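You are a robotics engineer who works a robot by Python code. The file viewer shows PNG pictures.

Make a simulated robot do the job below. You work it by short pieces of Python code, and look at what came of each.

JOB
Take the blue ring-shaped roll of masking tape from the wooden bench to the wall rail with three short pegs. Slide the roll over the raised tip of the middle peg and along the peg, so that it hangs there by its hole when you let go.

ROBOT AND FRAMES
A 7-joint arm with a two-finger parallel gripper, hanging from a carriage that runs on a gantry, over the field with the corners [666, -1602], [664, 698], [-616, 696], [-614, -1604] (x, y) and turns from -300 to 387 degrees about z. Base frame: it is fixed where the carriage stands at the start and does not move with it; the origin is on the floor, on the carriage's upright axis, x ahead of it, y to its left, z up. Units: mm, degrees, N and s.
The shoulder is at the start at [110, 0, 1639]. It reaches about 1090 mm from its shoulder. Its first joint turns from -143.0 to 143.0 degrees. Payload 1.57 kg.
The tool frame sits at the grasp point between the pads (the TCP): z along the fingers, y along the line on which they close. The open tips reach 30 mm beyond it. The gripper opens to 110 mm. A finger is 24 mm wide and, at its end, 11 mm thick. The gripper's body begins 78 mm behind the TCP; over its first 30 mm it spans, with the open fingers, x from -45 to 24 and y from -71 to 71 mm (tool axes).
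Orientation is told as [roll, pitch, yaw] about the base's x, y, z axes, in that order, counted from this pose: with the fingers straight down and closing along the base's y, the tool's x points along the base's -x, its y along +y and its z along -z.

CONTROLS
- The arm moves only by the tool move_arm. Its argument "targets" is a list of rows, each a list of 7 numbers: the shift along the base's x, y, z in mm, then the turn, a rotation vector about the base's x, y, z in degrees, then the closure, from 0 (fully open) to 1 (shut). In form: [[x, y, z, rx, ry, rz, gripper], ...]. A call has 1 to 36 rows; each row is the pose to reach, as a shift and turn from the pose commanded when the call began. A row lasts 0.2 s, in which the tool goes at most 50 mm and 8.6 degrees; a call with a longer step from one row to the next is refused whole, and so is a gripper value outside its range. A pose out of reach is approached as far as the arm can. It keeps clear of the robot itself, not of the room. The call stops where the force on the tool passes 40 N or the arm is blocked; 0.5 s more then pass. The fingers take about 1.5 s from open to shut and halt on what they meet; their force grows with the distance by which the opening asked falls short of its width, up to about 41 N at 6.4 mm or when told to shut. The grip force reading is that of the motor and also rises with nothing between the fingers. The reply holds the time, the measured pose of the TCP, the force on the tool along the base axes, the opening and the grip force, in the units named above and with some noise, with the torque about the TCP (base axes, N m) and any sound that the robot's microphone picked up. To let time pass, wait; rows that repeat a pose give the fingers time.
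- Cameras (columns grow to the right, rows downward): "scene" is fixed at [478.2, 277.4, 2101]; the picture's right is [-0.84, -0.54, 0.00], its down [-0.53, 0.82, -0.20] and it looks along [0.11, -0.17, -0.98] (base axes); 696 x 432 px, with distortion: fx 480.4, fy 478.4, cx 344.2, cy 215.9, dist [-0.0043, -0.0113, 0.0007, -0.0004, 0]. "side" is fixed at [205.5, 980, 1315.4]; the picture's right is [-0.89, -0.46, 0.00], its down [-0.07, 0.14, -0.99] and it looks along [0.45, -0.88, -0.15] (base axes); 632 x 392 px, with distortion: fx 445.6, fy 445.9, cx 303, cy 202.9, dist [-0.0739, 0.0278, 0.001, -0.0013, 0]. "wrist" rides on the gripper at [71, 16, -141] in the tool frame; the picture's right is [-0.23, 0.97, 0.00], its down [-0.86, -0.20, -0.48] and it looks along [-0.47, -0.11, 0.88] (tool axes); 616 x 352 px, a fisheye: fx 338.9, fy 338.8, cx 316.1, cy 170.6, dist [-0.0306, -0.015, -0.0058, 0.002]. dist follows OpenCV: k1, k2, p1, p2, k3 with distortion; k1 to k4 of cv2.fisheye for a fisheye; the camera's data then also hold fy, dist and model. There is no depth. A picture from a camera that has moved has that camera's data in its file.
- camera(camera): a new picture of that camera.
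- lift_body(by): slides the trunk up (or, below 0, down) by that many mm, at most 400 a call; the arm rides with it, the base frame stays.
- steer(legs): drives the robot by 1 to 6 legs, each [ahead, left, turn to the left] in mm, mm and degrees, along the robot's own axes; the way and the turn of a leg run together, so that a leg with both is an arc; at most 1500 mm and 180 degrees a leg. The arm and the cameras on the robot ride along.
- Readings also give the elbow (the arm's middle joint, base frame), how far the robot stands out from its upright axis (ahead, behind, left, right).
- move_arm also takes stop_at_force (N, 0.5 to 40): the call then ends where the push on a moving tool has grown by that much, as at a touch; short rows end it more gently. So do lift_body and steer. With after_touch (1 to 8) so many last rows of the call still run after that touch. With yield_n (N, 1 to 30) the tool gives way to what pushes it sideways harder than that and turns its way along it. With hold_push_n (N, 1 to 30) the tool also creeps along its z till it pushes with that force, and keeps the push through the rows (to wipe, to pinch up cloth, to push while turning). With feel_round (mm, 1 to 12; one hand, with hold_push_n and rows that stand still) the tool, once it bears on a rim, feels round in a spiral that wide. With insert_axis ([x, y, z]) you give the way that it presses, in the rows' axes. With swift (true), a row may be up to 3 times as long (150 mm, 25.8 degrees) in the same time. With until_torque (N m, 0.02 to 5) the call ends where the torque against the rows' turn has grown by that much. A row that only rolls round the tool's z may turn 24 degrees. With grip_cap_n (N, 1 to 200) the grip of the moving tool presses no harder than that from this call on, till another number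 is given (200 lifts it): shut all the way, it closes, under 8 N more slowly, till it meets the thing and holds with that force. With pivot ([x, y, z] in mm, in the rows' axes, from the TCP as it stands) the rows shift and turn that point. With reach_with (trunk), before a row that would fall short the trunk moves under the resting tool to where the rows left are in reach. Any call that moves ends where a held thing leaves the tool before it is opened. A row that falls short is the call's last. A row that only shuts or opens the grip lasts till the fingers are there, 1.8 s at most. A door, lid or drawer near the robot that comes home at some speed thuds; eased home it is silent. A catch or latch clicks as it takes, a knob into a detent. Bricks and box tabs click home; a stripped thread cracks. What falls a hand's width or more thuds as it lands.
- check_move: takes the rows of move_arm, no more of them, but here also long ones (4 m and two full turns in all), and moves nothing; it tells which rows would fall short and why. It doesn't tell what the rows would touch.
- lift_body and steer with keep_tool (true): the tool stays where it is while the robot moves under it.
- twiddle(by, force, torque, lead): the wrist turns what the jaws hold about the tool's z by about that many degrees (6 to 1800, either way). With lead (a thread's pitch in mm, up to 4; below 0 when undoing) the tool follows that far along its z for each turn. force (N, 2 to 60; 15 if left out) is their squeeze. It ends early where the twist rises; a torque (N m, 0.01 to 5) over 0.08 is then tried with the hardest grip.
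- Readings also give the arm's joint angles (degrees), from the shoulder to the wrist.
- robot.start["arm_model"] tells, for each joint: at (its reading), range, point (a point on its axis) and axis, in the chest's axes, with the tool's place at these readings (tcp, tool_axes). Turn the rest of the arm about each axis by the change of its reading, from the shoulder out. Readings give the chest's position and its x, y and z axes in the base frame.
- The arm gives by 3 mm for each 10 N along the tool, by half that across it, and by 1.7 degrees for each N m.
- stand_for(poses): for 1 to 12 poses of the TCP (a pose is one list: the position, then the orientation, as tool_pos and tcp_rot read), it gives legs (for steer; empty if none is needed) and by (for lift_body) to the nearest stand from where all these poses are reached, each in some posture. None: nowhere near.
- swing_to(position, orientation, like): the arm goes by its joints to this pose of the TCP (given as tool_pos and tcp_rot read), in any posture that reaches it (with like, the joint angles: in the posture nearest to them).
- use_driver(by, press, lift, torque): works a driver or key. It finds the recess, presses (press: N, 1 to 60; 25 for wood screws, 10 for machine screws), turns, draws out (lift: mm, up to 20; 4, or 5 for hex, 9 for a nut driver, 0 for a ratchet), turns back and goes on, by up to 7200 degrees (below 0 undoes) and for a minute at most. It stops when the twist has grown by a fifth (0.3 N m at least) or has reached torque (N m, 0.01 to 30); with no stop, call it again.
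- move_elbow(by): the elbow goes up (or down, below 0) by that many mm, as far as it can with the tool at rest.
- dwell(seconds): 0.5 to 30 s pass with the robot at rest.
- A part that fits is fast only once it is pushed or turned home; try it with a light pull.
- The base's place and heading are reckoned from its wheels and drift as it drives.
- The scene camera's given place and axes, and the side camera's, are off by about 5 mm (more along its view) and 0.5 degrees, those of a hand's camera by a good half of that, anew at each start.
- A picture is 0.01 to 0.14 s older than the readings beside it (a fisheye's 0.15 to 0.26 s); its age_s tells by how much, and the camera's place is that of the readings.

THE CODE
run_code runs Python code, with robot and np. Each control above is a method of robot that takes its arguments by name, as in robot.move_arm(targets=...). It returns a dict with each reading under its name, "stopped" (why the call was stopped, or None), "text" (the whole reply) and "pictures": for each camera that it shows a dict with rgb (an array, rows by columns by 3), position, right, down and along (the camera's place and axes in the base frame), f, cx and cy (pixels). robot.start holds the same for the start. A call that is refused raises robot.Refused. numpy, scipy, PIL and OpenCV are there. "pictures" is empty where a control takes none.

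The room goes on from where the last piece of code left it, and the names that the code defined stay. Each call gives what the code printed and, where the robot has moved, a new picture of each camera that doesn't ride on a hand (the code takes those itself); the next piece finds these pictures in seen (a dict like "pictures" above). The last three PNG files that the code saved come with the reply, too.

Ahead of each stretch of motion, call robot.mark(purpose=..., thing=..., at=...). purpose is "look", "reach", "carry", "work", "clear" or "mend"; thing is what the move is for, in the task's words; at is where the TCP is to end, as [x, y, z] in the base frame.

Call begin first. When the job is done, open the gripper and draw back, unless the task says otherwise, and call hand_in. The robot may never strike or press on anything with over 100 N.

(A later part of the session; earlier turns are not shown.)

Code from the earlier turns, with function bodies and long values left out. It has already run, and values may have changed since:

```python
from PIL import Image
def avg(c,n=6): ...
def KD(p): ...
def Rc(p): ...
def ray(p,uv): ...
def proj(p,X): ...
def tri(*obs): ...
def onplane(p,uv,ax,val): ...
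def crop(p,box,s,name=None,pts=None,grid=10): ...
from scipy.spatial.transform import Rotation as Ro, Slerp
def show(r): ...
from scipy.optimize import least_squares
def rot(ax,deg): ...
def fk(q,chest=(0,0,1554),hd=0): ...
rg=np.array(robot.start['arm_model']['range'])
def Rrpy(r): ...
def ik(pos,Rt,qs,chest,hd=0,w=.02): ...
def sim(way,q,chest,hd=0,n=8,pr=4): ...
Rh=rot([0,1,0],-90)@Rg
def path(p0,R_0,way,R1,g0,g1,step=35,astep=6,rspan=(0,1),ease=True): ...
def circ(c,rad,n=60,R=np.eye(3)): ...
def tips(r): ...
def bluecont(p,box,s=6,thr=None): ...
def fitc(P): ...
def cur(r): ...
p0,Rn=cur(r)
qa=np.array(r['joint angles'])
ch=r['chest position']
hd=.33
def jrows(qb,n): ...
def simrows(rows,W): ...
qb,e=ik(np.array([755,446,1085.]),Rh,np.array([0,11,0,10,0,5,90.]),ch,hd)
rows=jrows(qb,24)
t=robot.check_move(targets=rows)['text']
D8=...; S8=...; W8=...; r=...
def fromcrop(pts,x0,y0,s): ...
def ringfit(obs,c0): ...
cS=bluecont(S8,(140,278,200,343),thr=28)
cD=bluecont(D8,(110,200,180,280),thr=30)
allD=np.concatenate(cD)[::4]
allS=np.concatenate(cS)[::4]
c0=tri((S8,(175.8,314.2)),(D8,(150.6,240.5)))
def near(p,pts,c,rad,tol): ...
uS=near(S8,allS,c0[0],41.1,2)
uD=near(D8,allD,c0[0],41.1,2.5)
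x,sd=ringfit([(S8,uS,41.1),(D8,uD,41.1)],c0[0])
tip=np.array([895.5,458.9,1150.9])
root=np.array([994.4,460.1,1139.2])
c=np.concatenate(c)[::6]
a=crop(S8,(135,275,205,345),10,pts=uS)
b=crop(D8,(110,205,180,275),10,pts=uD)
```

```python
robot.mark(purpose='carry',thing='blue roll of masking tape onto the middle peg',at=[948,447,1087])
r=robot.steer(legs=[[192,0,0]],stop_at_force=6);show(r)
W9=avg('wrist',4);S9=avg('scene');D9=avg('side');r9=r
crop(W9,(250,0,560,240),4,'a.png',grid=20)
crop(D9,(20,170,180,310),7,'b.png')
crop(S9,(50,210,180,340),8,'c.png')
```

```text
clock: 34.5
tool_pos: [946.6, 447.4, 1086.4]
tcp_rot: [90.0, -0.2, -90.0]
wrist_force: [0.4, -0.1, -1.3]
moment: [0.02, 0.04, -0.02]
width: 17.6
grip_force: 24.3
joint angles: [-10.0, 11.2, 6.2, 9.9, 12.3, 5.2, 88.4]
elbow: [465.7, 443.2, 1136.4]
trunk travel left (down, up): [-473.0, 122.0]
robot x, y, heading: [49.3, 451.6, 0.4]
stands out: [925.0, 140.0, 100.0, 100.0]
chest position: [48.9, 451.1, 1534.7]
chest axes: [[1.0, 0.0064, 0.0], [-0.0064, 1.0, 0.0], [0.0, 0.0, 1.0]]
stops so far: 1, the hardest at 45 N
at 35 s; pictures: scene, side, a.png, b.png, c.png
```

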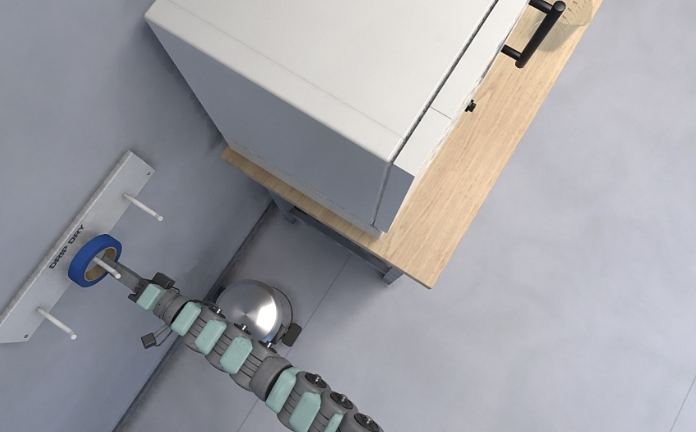

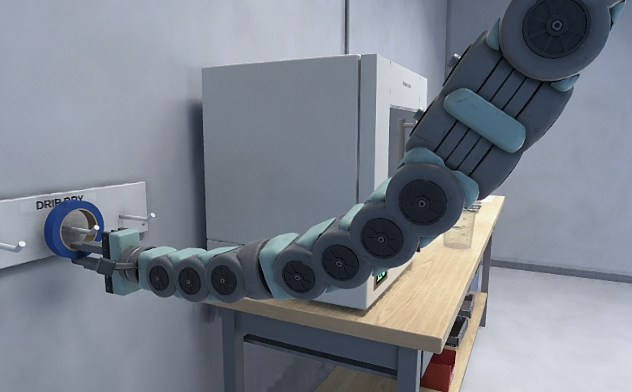

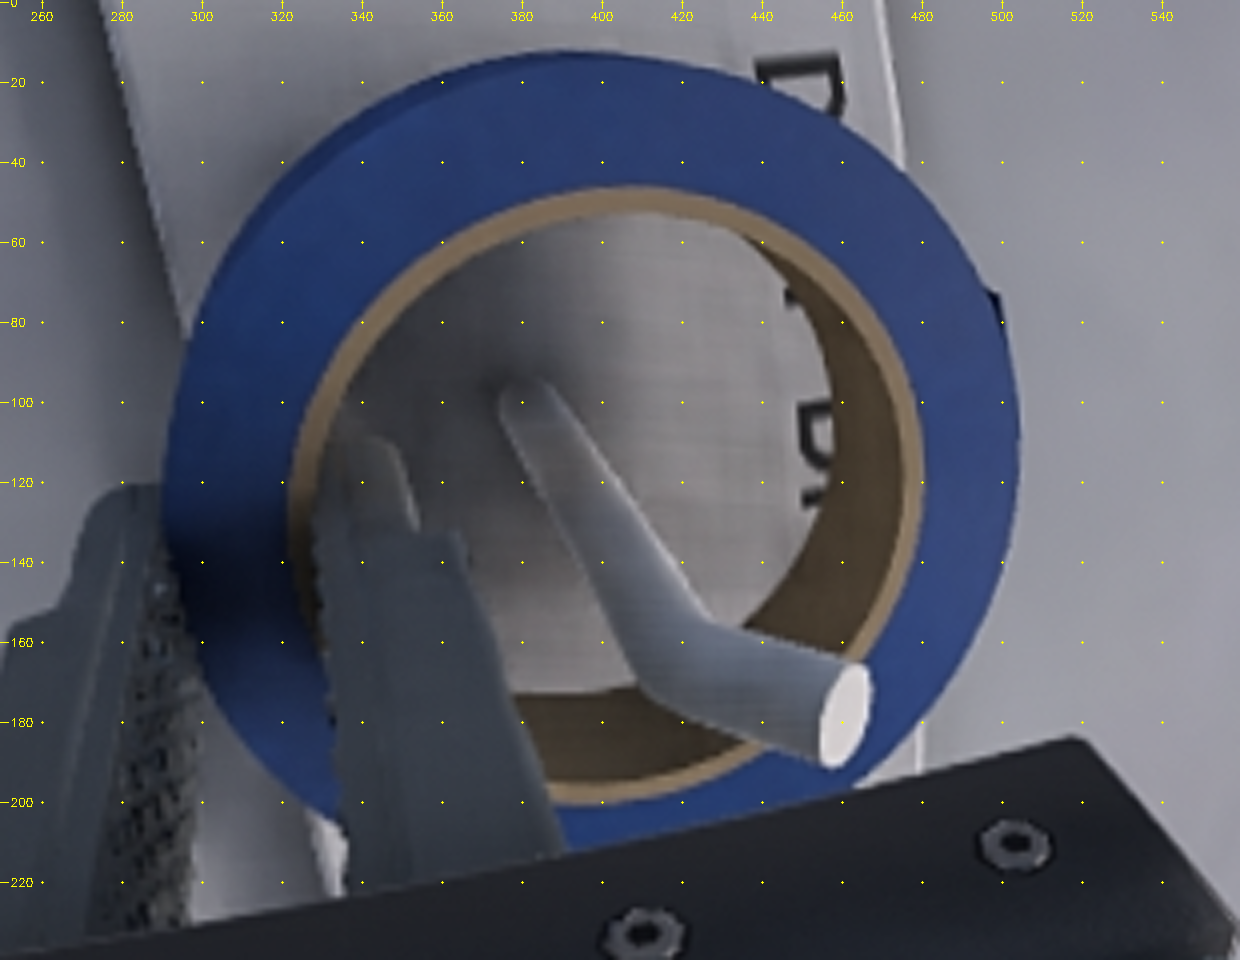

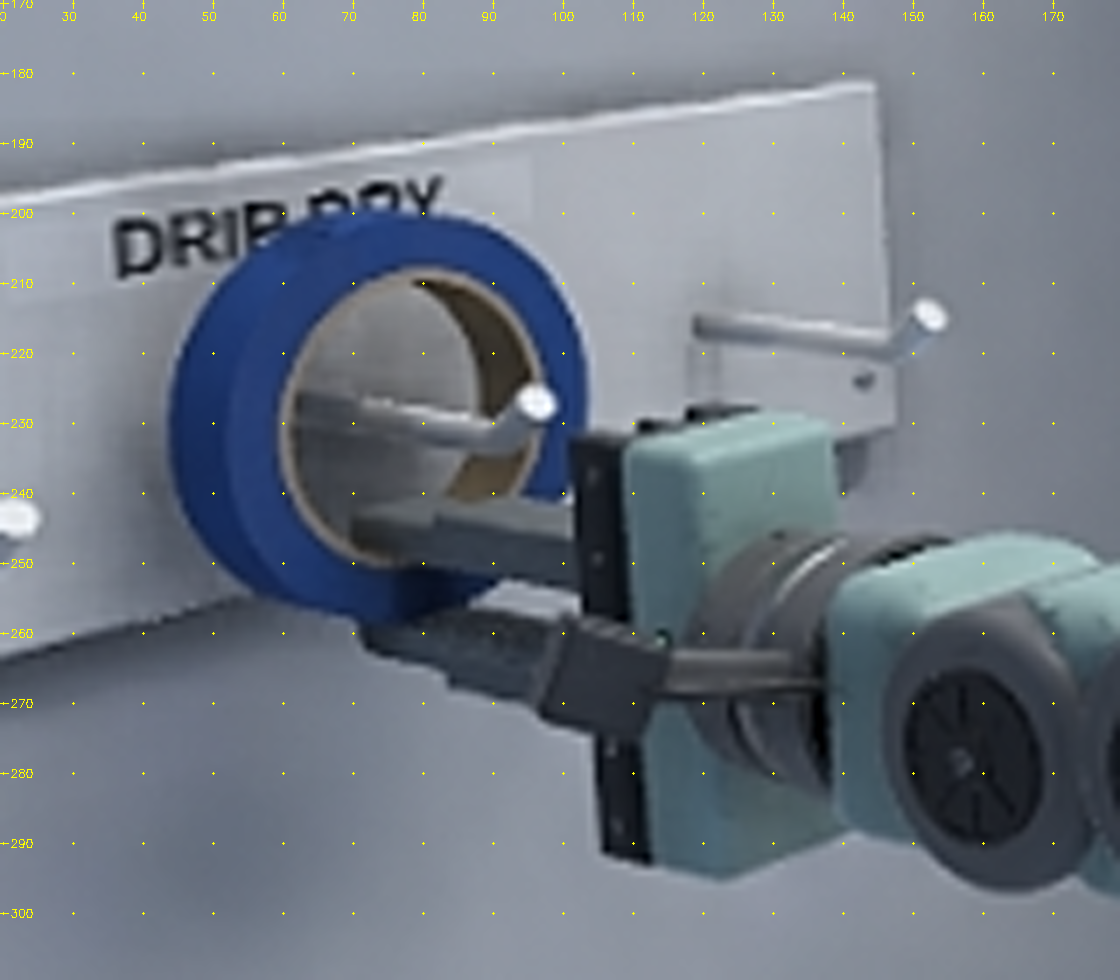

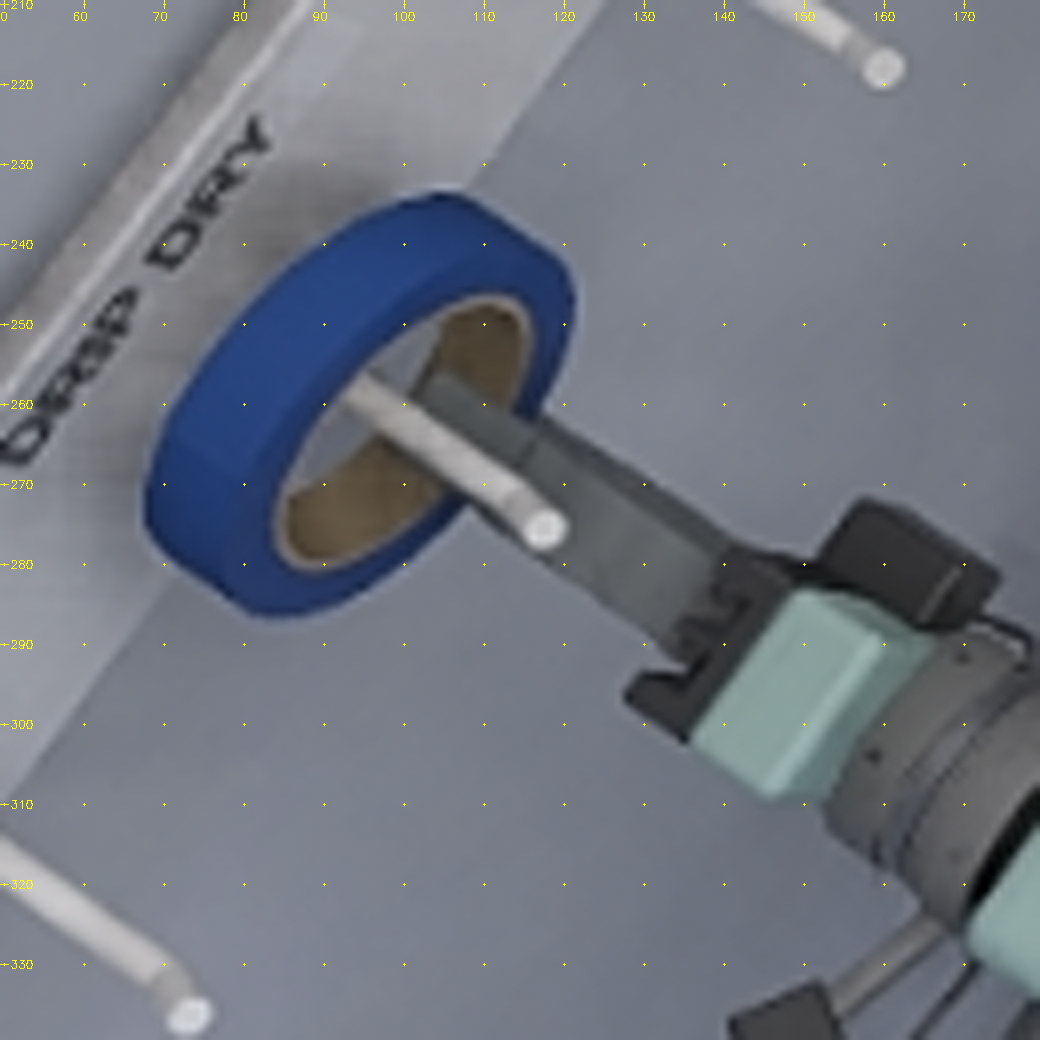

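```python
T=tri((W8,(377.3,67.3)),(W9,(461,178.3)));print('tip',T)
yy=T[0][1]
ax=[onplane(W9,u,1,yy).round(1) for u in[(382,101),(398,130),(416,160)]];print(ax)
c=np.concatenate(bluecont(W9,(285,8,512,215),thr=22))[::6]
Pp=np.array([onplane(W9,u,0,955.5) for u in c]);d=np.linalg.norm(Pp[:,1:]-[450,1133],axis=1);k=(d>38)&(d<44)&(c[:,1]<150)&((c[:,0]>440)|(c[:,1]<90))
cc,rad,sd=fitc(Pp[k][:,1:]);print(cc,rad,sd)
gap=cc[1]+38.1-(ax[1][2]+5);print('gap',gap)
if 28<gap<40 and abs(cc[0]-yy)<6:
    robot.mark(purpose='carry',thing='blue roll of masking tape onto the middle peg',at=[946.6,447.4,float(1086.4-gap)])
    r=robot.lift_body(by=-float(gap),stop_at_force=3);show(r)
    W10=avg('wrist',4);D10=avg('side')
    crop(W10,(250,0,560,240),4,'a.png',grid=20)
    crop(D10,(20,170,180,330),6,'b.png')
```

```text
tip (array([ 907.6,  449.8, 1143.4]), [0.3, 0.3])
[array([1011. ,  449.8, 1130.9]), array([ 961.4,  449.8, 1130.2]), array([ 927.8,  449.8, 1130.5])]
[ 451.7 1133.1] 41.2 0.04
gap 35.99999999999977
clock: 37.6
tool_pos: [946.0, 446.6, 1052.5]
tcp_rot: [89.9, -0.2, -89.9]
wrist_force: [0.4, -0.3, -1.1]
moment: [-0.01, 0.05, 0.01]
width: 17.6
grip_force: 24.8
joint angles: [28.4, 10.7, -15.2, 8.8, -34.9, 5.7, 97.8]
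elbow: [463.7, 451.5, 1105.9]
trunk travel left (down, up): [-430.0, 165.0]
robot x, y, heading: [49.3, 451.5, 0.4]
stands out: [925.0, 140.0, 103.0, 117.0]
chest position: [51.9, 451.4, 1492.3]
chest axes: [[1.0, 0.0064, -0.0001], [-0.0064, 1.0, 0.0001], [0.0001, -0.0001, 1.0]]
stops so far: 1, the hardest at 45 N
stopped: the force on the tool changed by as much as was asked; the commanded pose is now the measured one
at 38 s; pictures: scene, side, a.png, b.png
```

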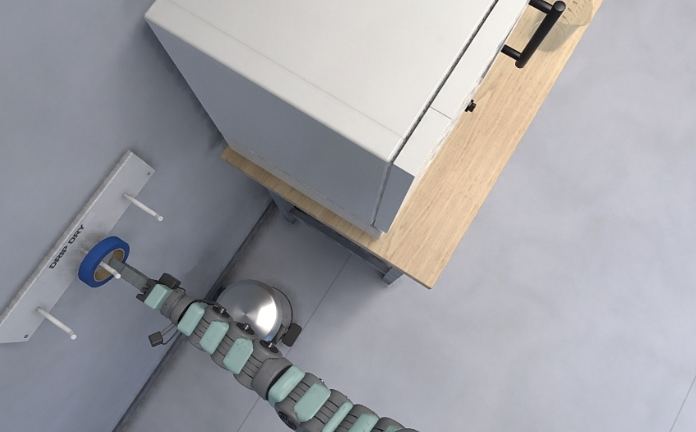

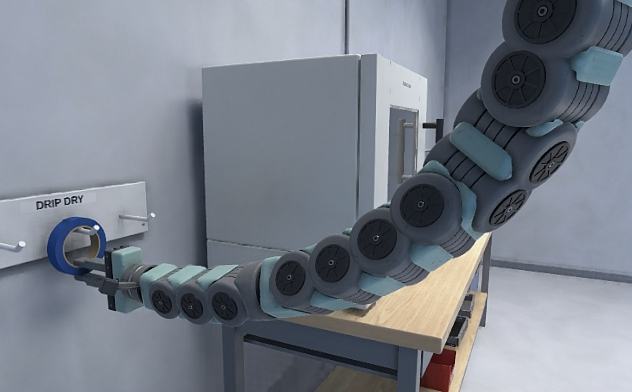

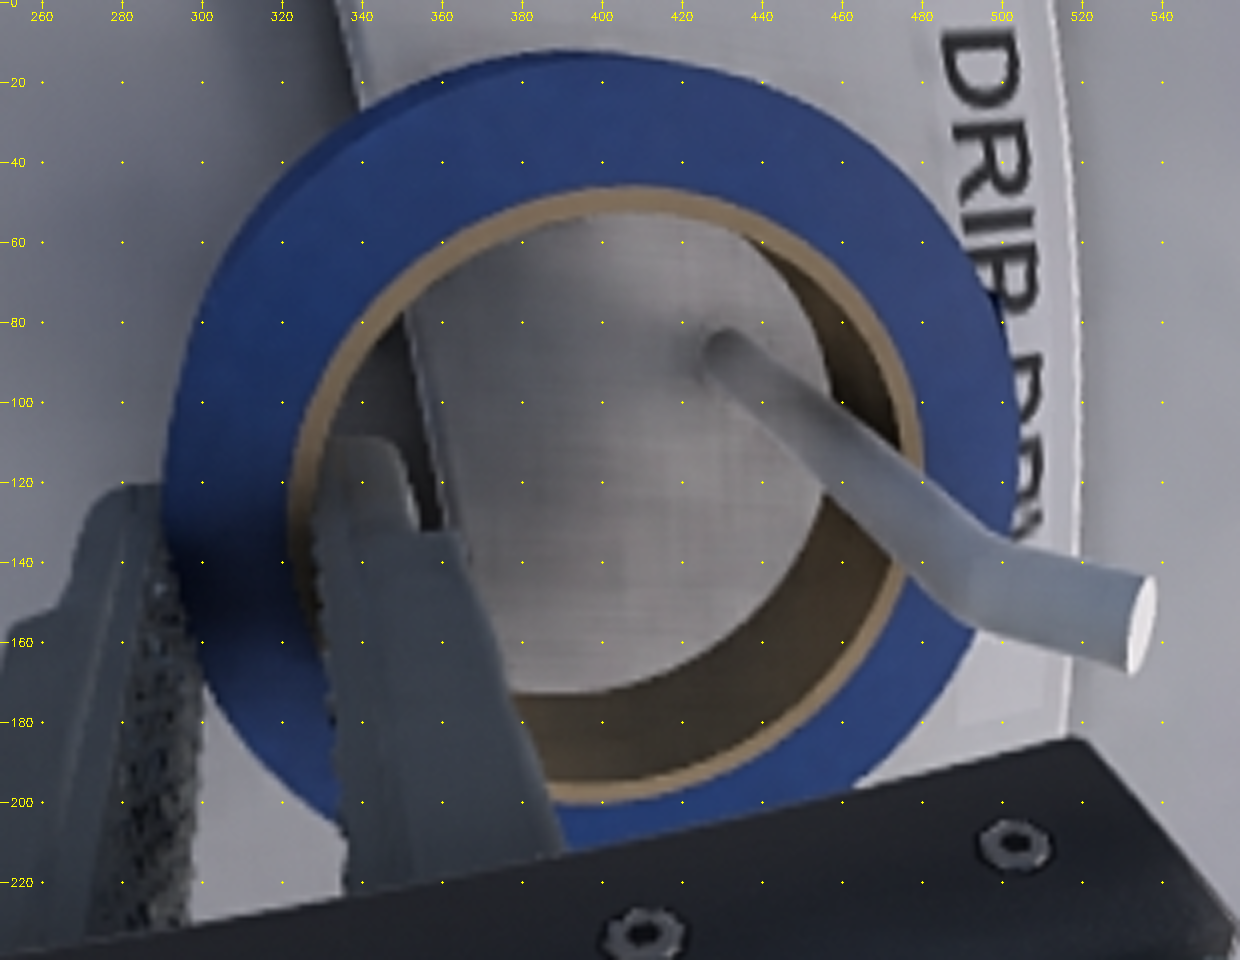

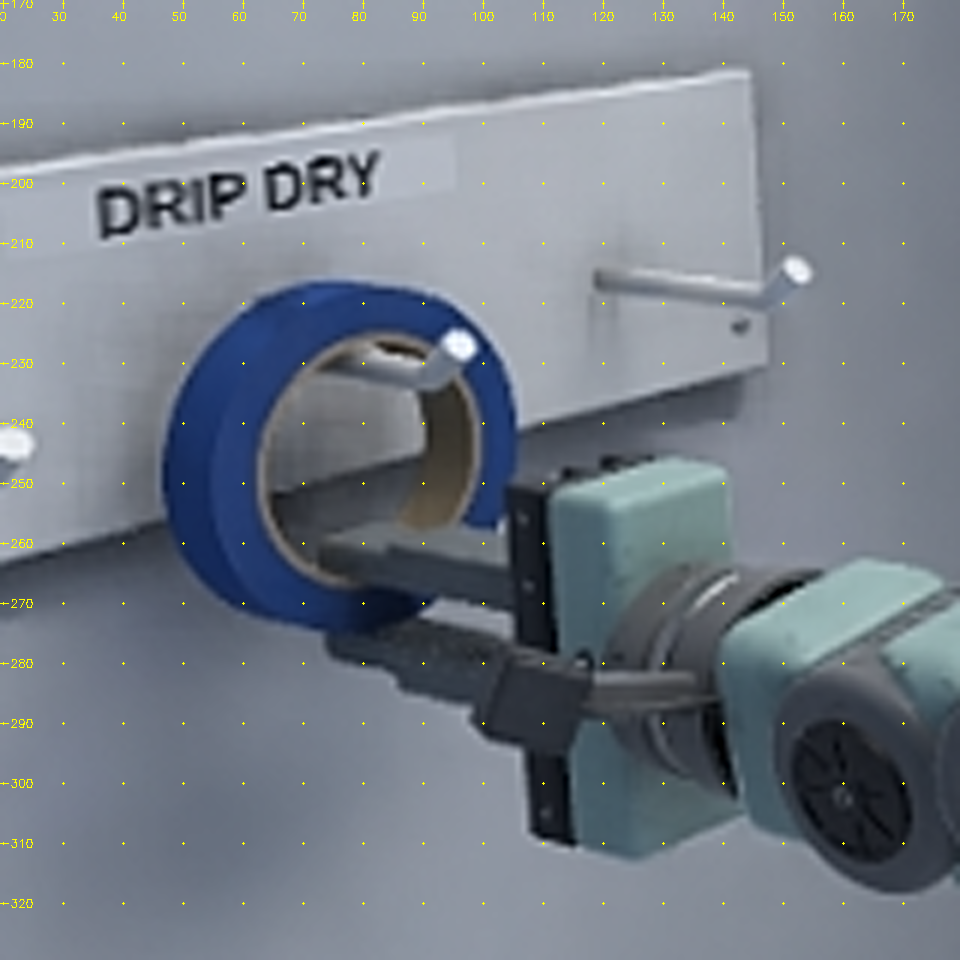

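```python
robot.mark(purpose='clear',thing='blue roll of masking tape',at=[946,446.6,1052.5])
r=robot.move_arm(targets=[[0,0,0,0,0,0,.5]]);show(r)
W11=avg('wrist',2);D11=avg('side',3)
crop(W11,(200,0,560,240),3,'a.png',grid=20)
crop(D11,(20,170,180,330),6,'b.png')
```

```text
clock: 39.4
tool_pos: [946.8, 444.4, 1053.5]
tcp_rot: [90.0, -0.2, -90.0]
wrist_force: [0.2, 0.7, -0.5]
mean force: [-0.07, -0.02, -0.13]
moment: [0.03, 0.02, 0.02]
width: 54.4
grip_force: 0.1
joint angles: [28.5, 10.8, -15.2, 8.7, -34.6, 5.7, 97.7]
elbow: [464.7, 449.9, 1107.0]
joints allow a turn about the tool's z of: [100.0, -270.0]
trunk travel left (down, up): [-430.0, 165.0]
robot x, y, heading: [49.3, 451.6, 0.4]
stands out: [926.0, 140.0, 103.0, 118.0]
chest position: [52.0, 451.3, 1492.3]
chest axes: [[1.0, 0.0064, 0.0001], [-0.0064, 1.0, -0.0001], [-0.0001, 0.0001, 1.0]]
stops so far: 1, the hardest at 45 N
at 39 s; pictures: scene, side, a.png, b.png
```

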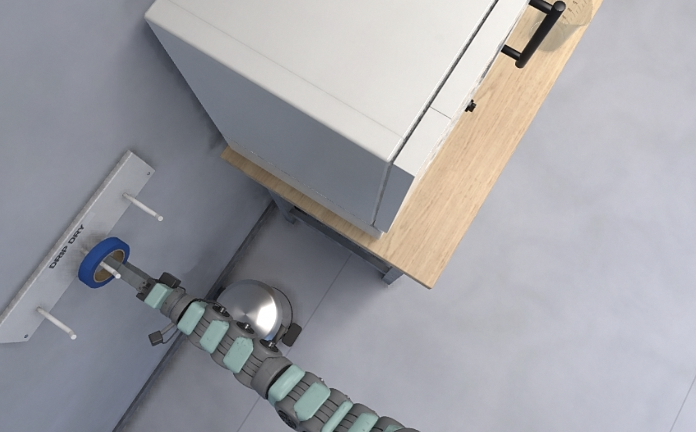

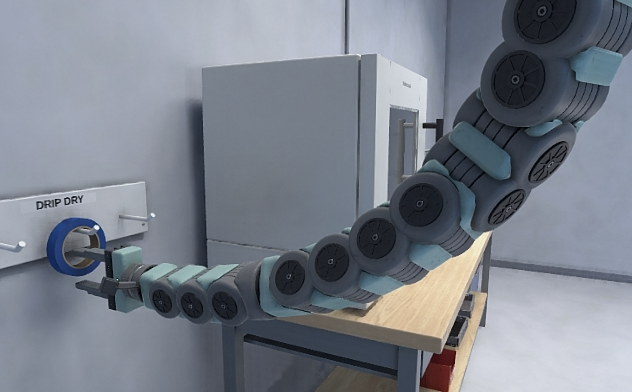

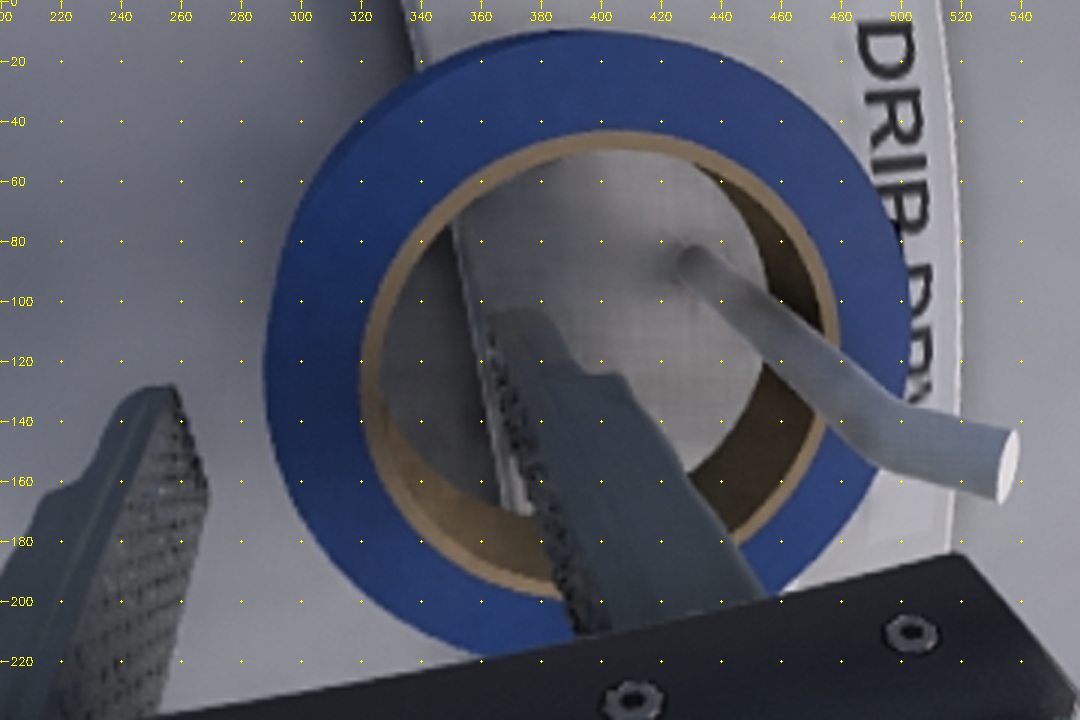

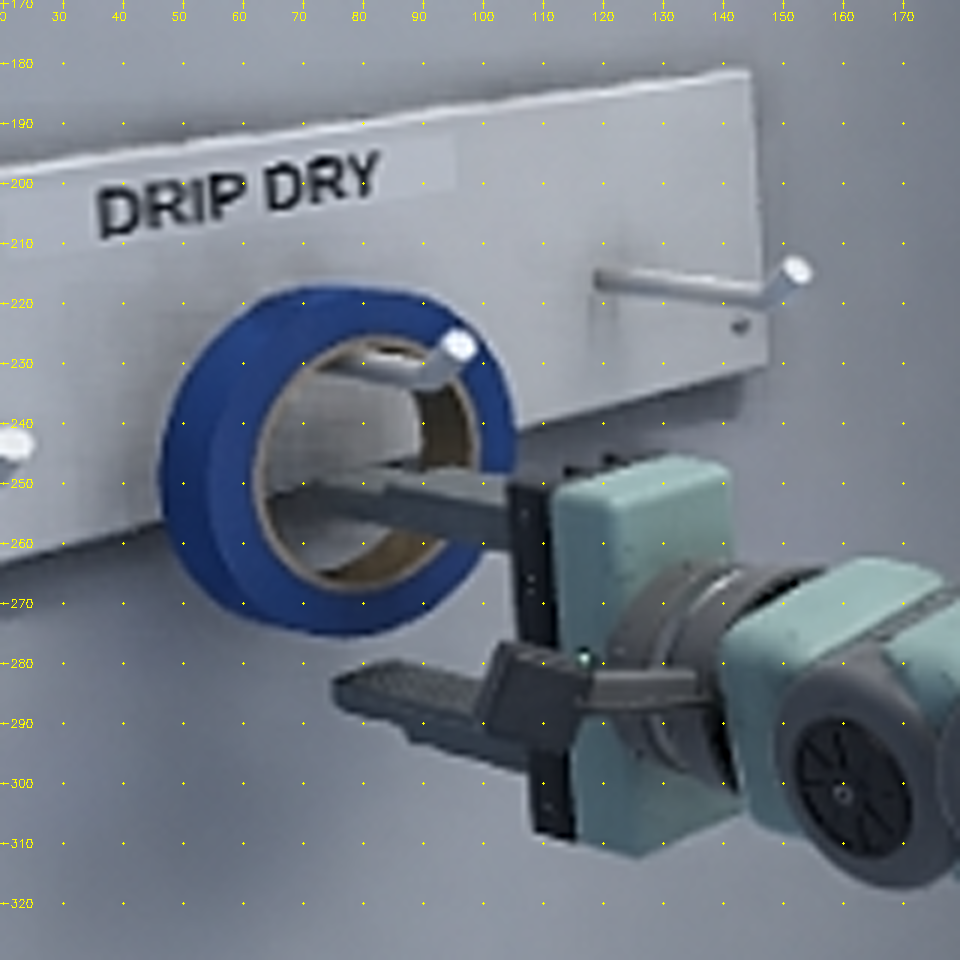

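```python
robot.mark(purpose='clear',thing='blue roll of masking tape',at=[747,443,1053.5])
r=robot.steer(legs=[[-200,0,0]]);show(r)
W12=avg('wrist',2);D12=avg('side');S12=avg('scene')
crop(W12,(0,0,616,352),2,'a.png',grid=0)
a=crop(D12,(20,170,180,310),4,grid=0);b=crop(S12,(20,190,180,330),4,grid=0);Image.fromarray(np.hstack([a,b])).save('b.png')
```

```text
clock: 41.2
tool_pos: [746.5, 443.9, 1052.7]
tcp_rot: [90.0, -0.2, -90.0]
wrist_force: [0.7, -0.8, 0.6]
moment: [-0.01, 0.05, -0.01]
width: 54.4
grip_force: 0.2
joint angles: [28.5, 10.8, -15.2, 8.7, -34.6, 5.7, 97.7]
elbow: [267.4, 449.7, 1109.2]
trunk travel left (down, up): [-431.0, 164.0]
robot x, y, heading: [-153.0, 450.8, 0.4]
stands out: [926.0, 140.0, 103.0, 118.0]
chest position: [-149.6, 450.6, 1493.8]
chest axes: [[1.0, 0.0064, 0.0], [-0.0064, 1.0, 0.0], [0.0, 0.0, 1.0]]
stops so far: 1, the hardest at 45 N
at 41 s; pictures: scene, side, a.png, b.png
```

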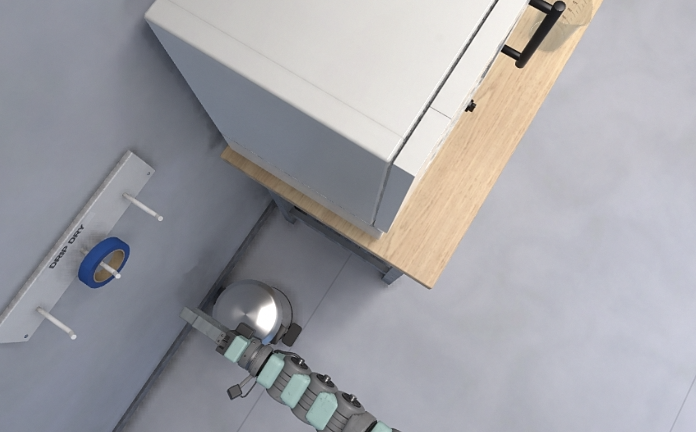

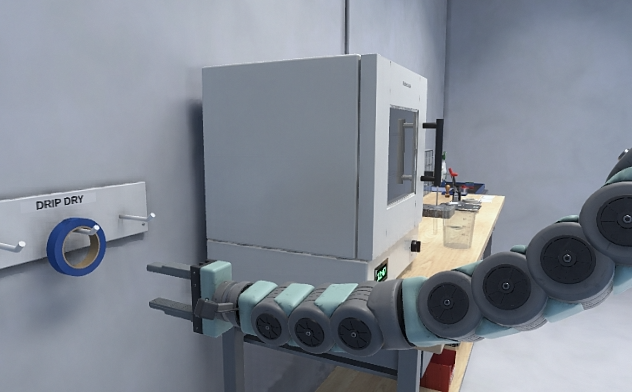

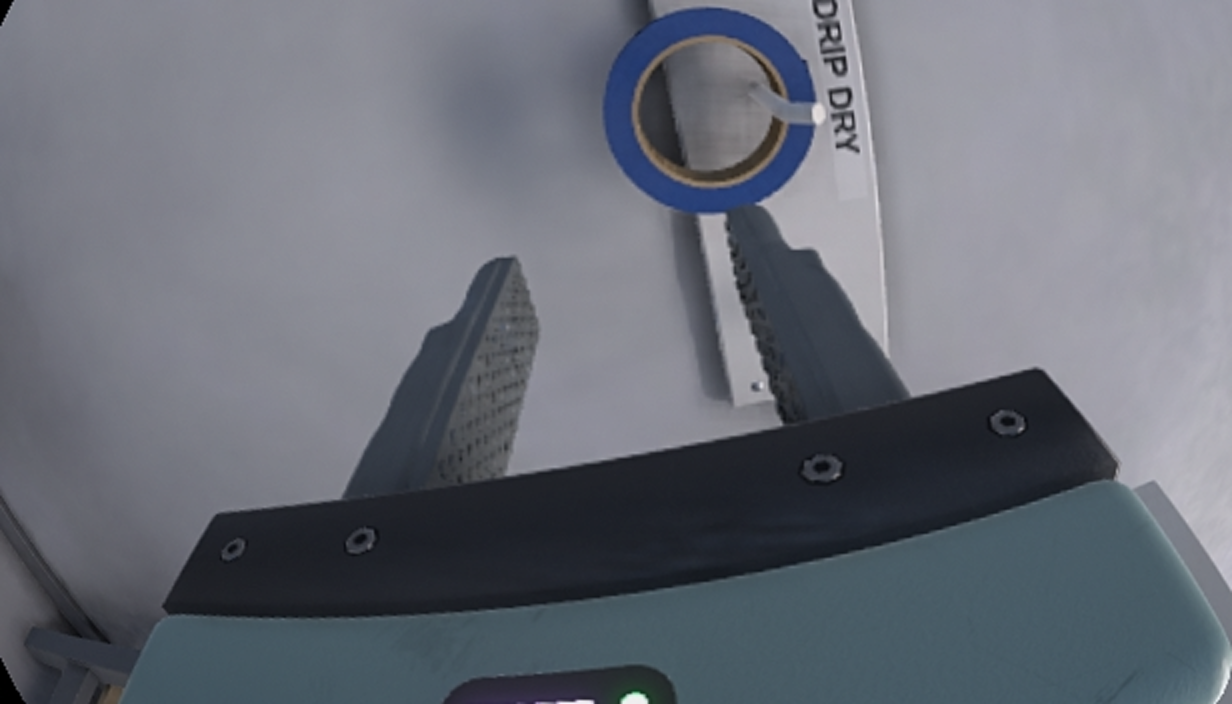

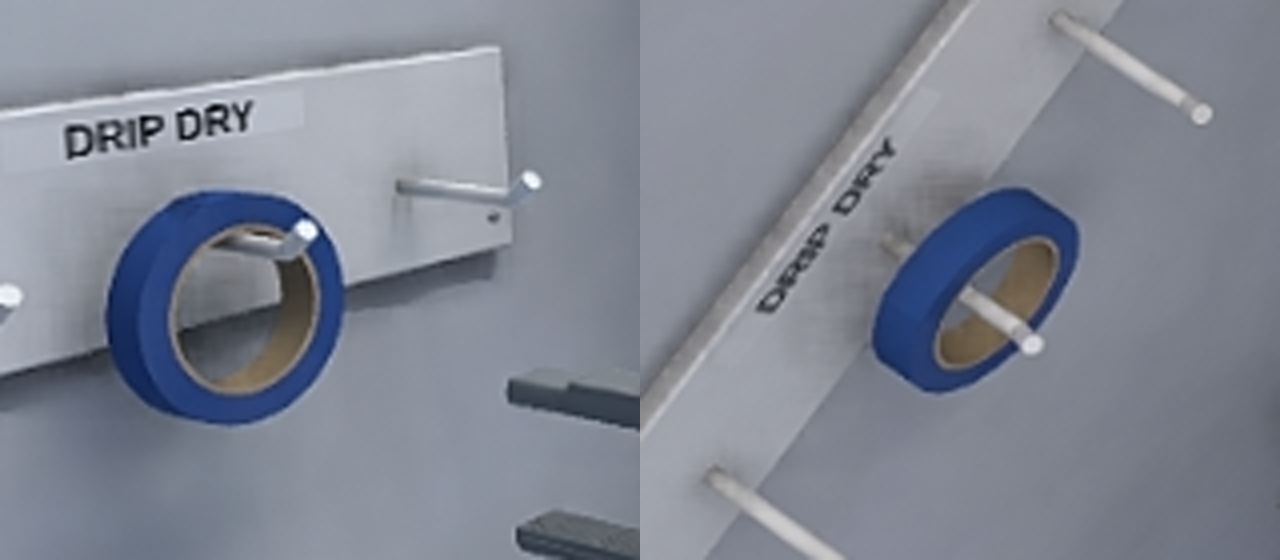

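Request:
hand_in()

```text
Handed in.
```

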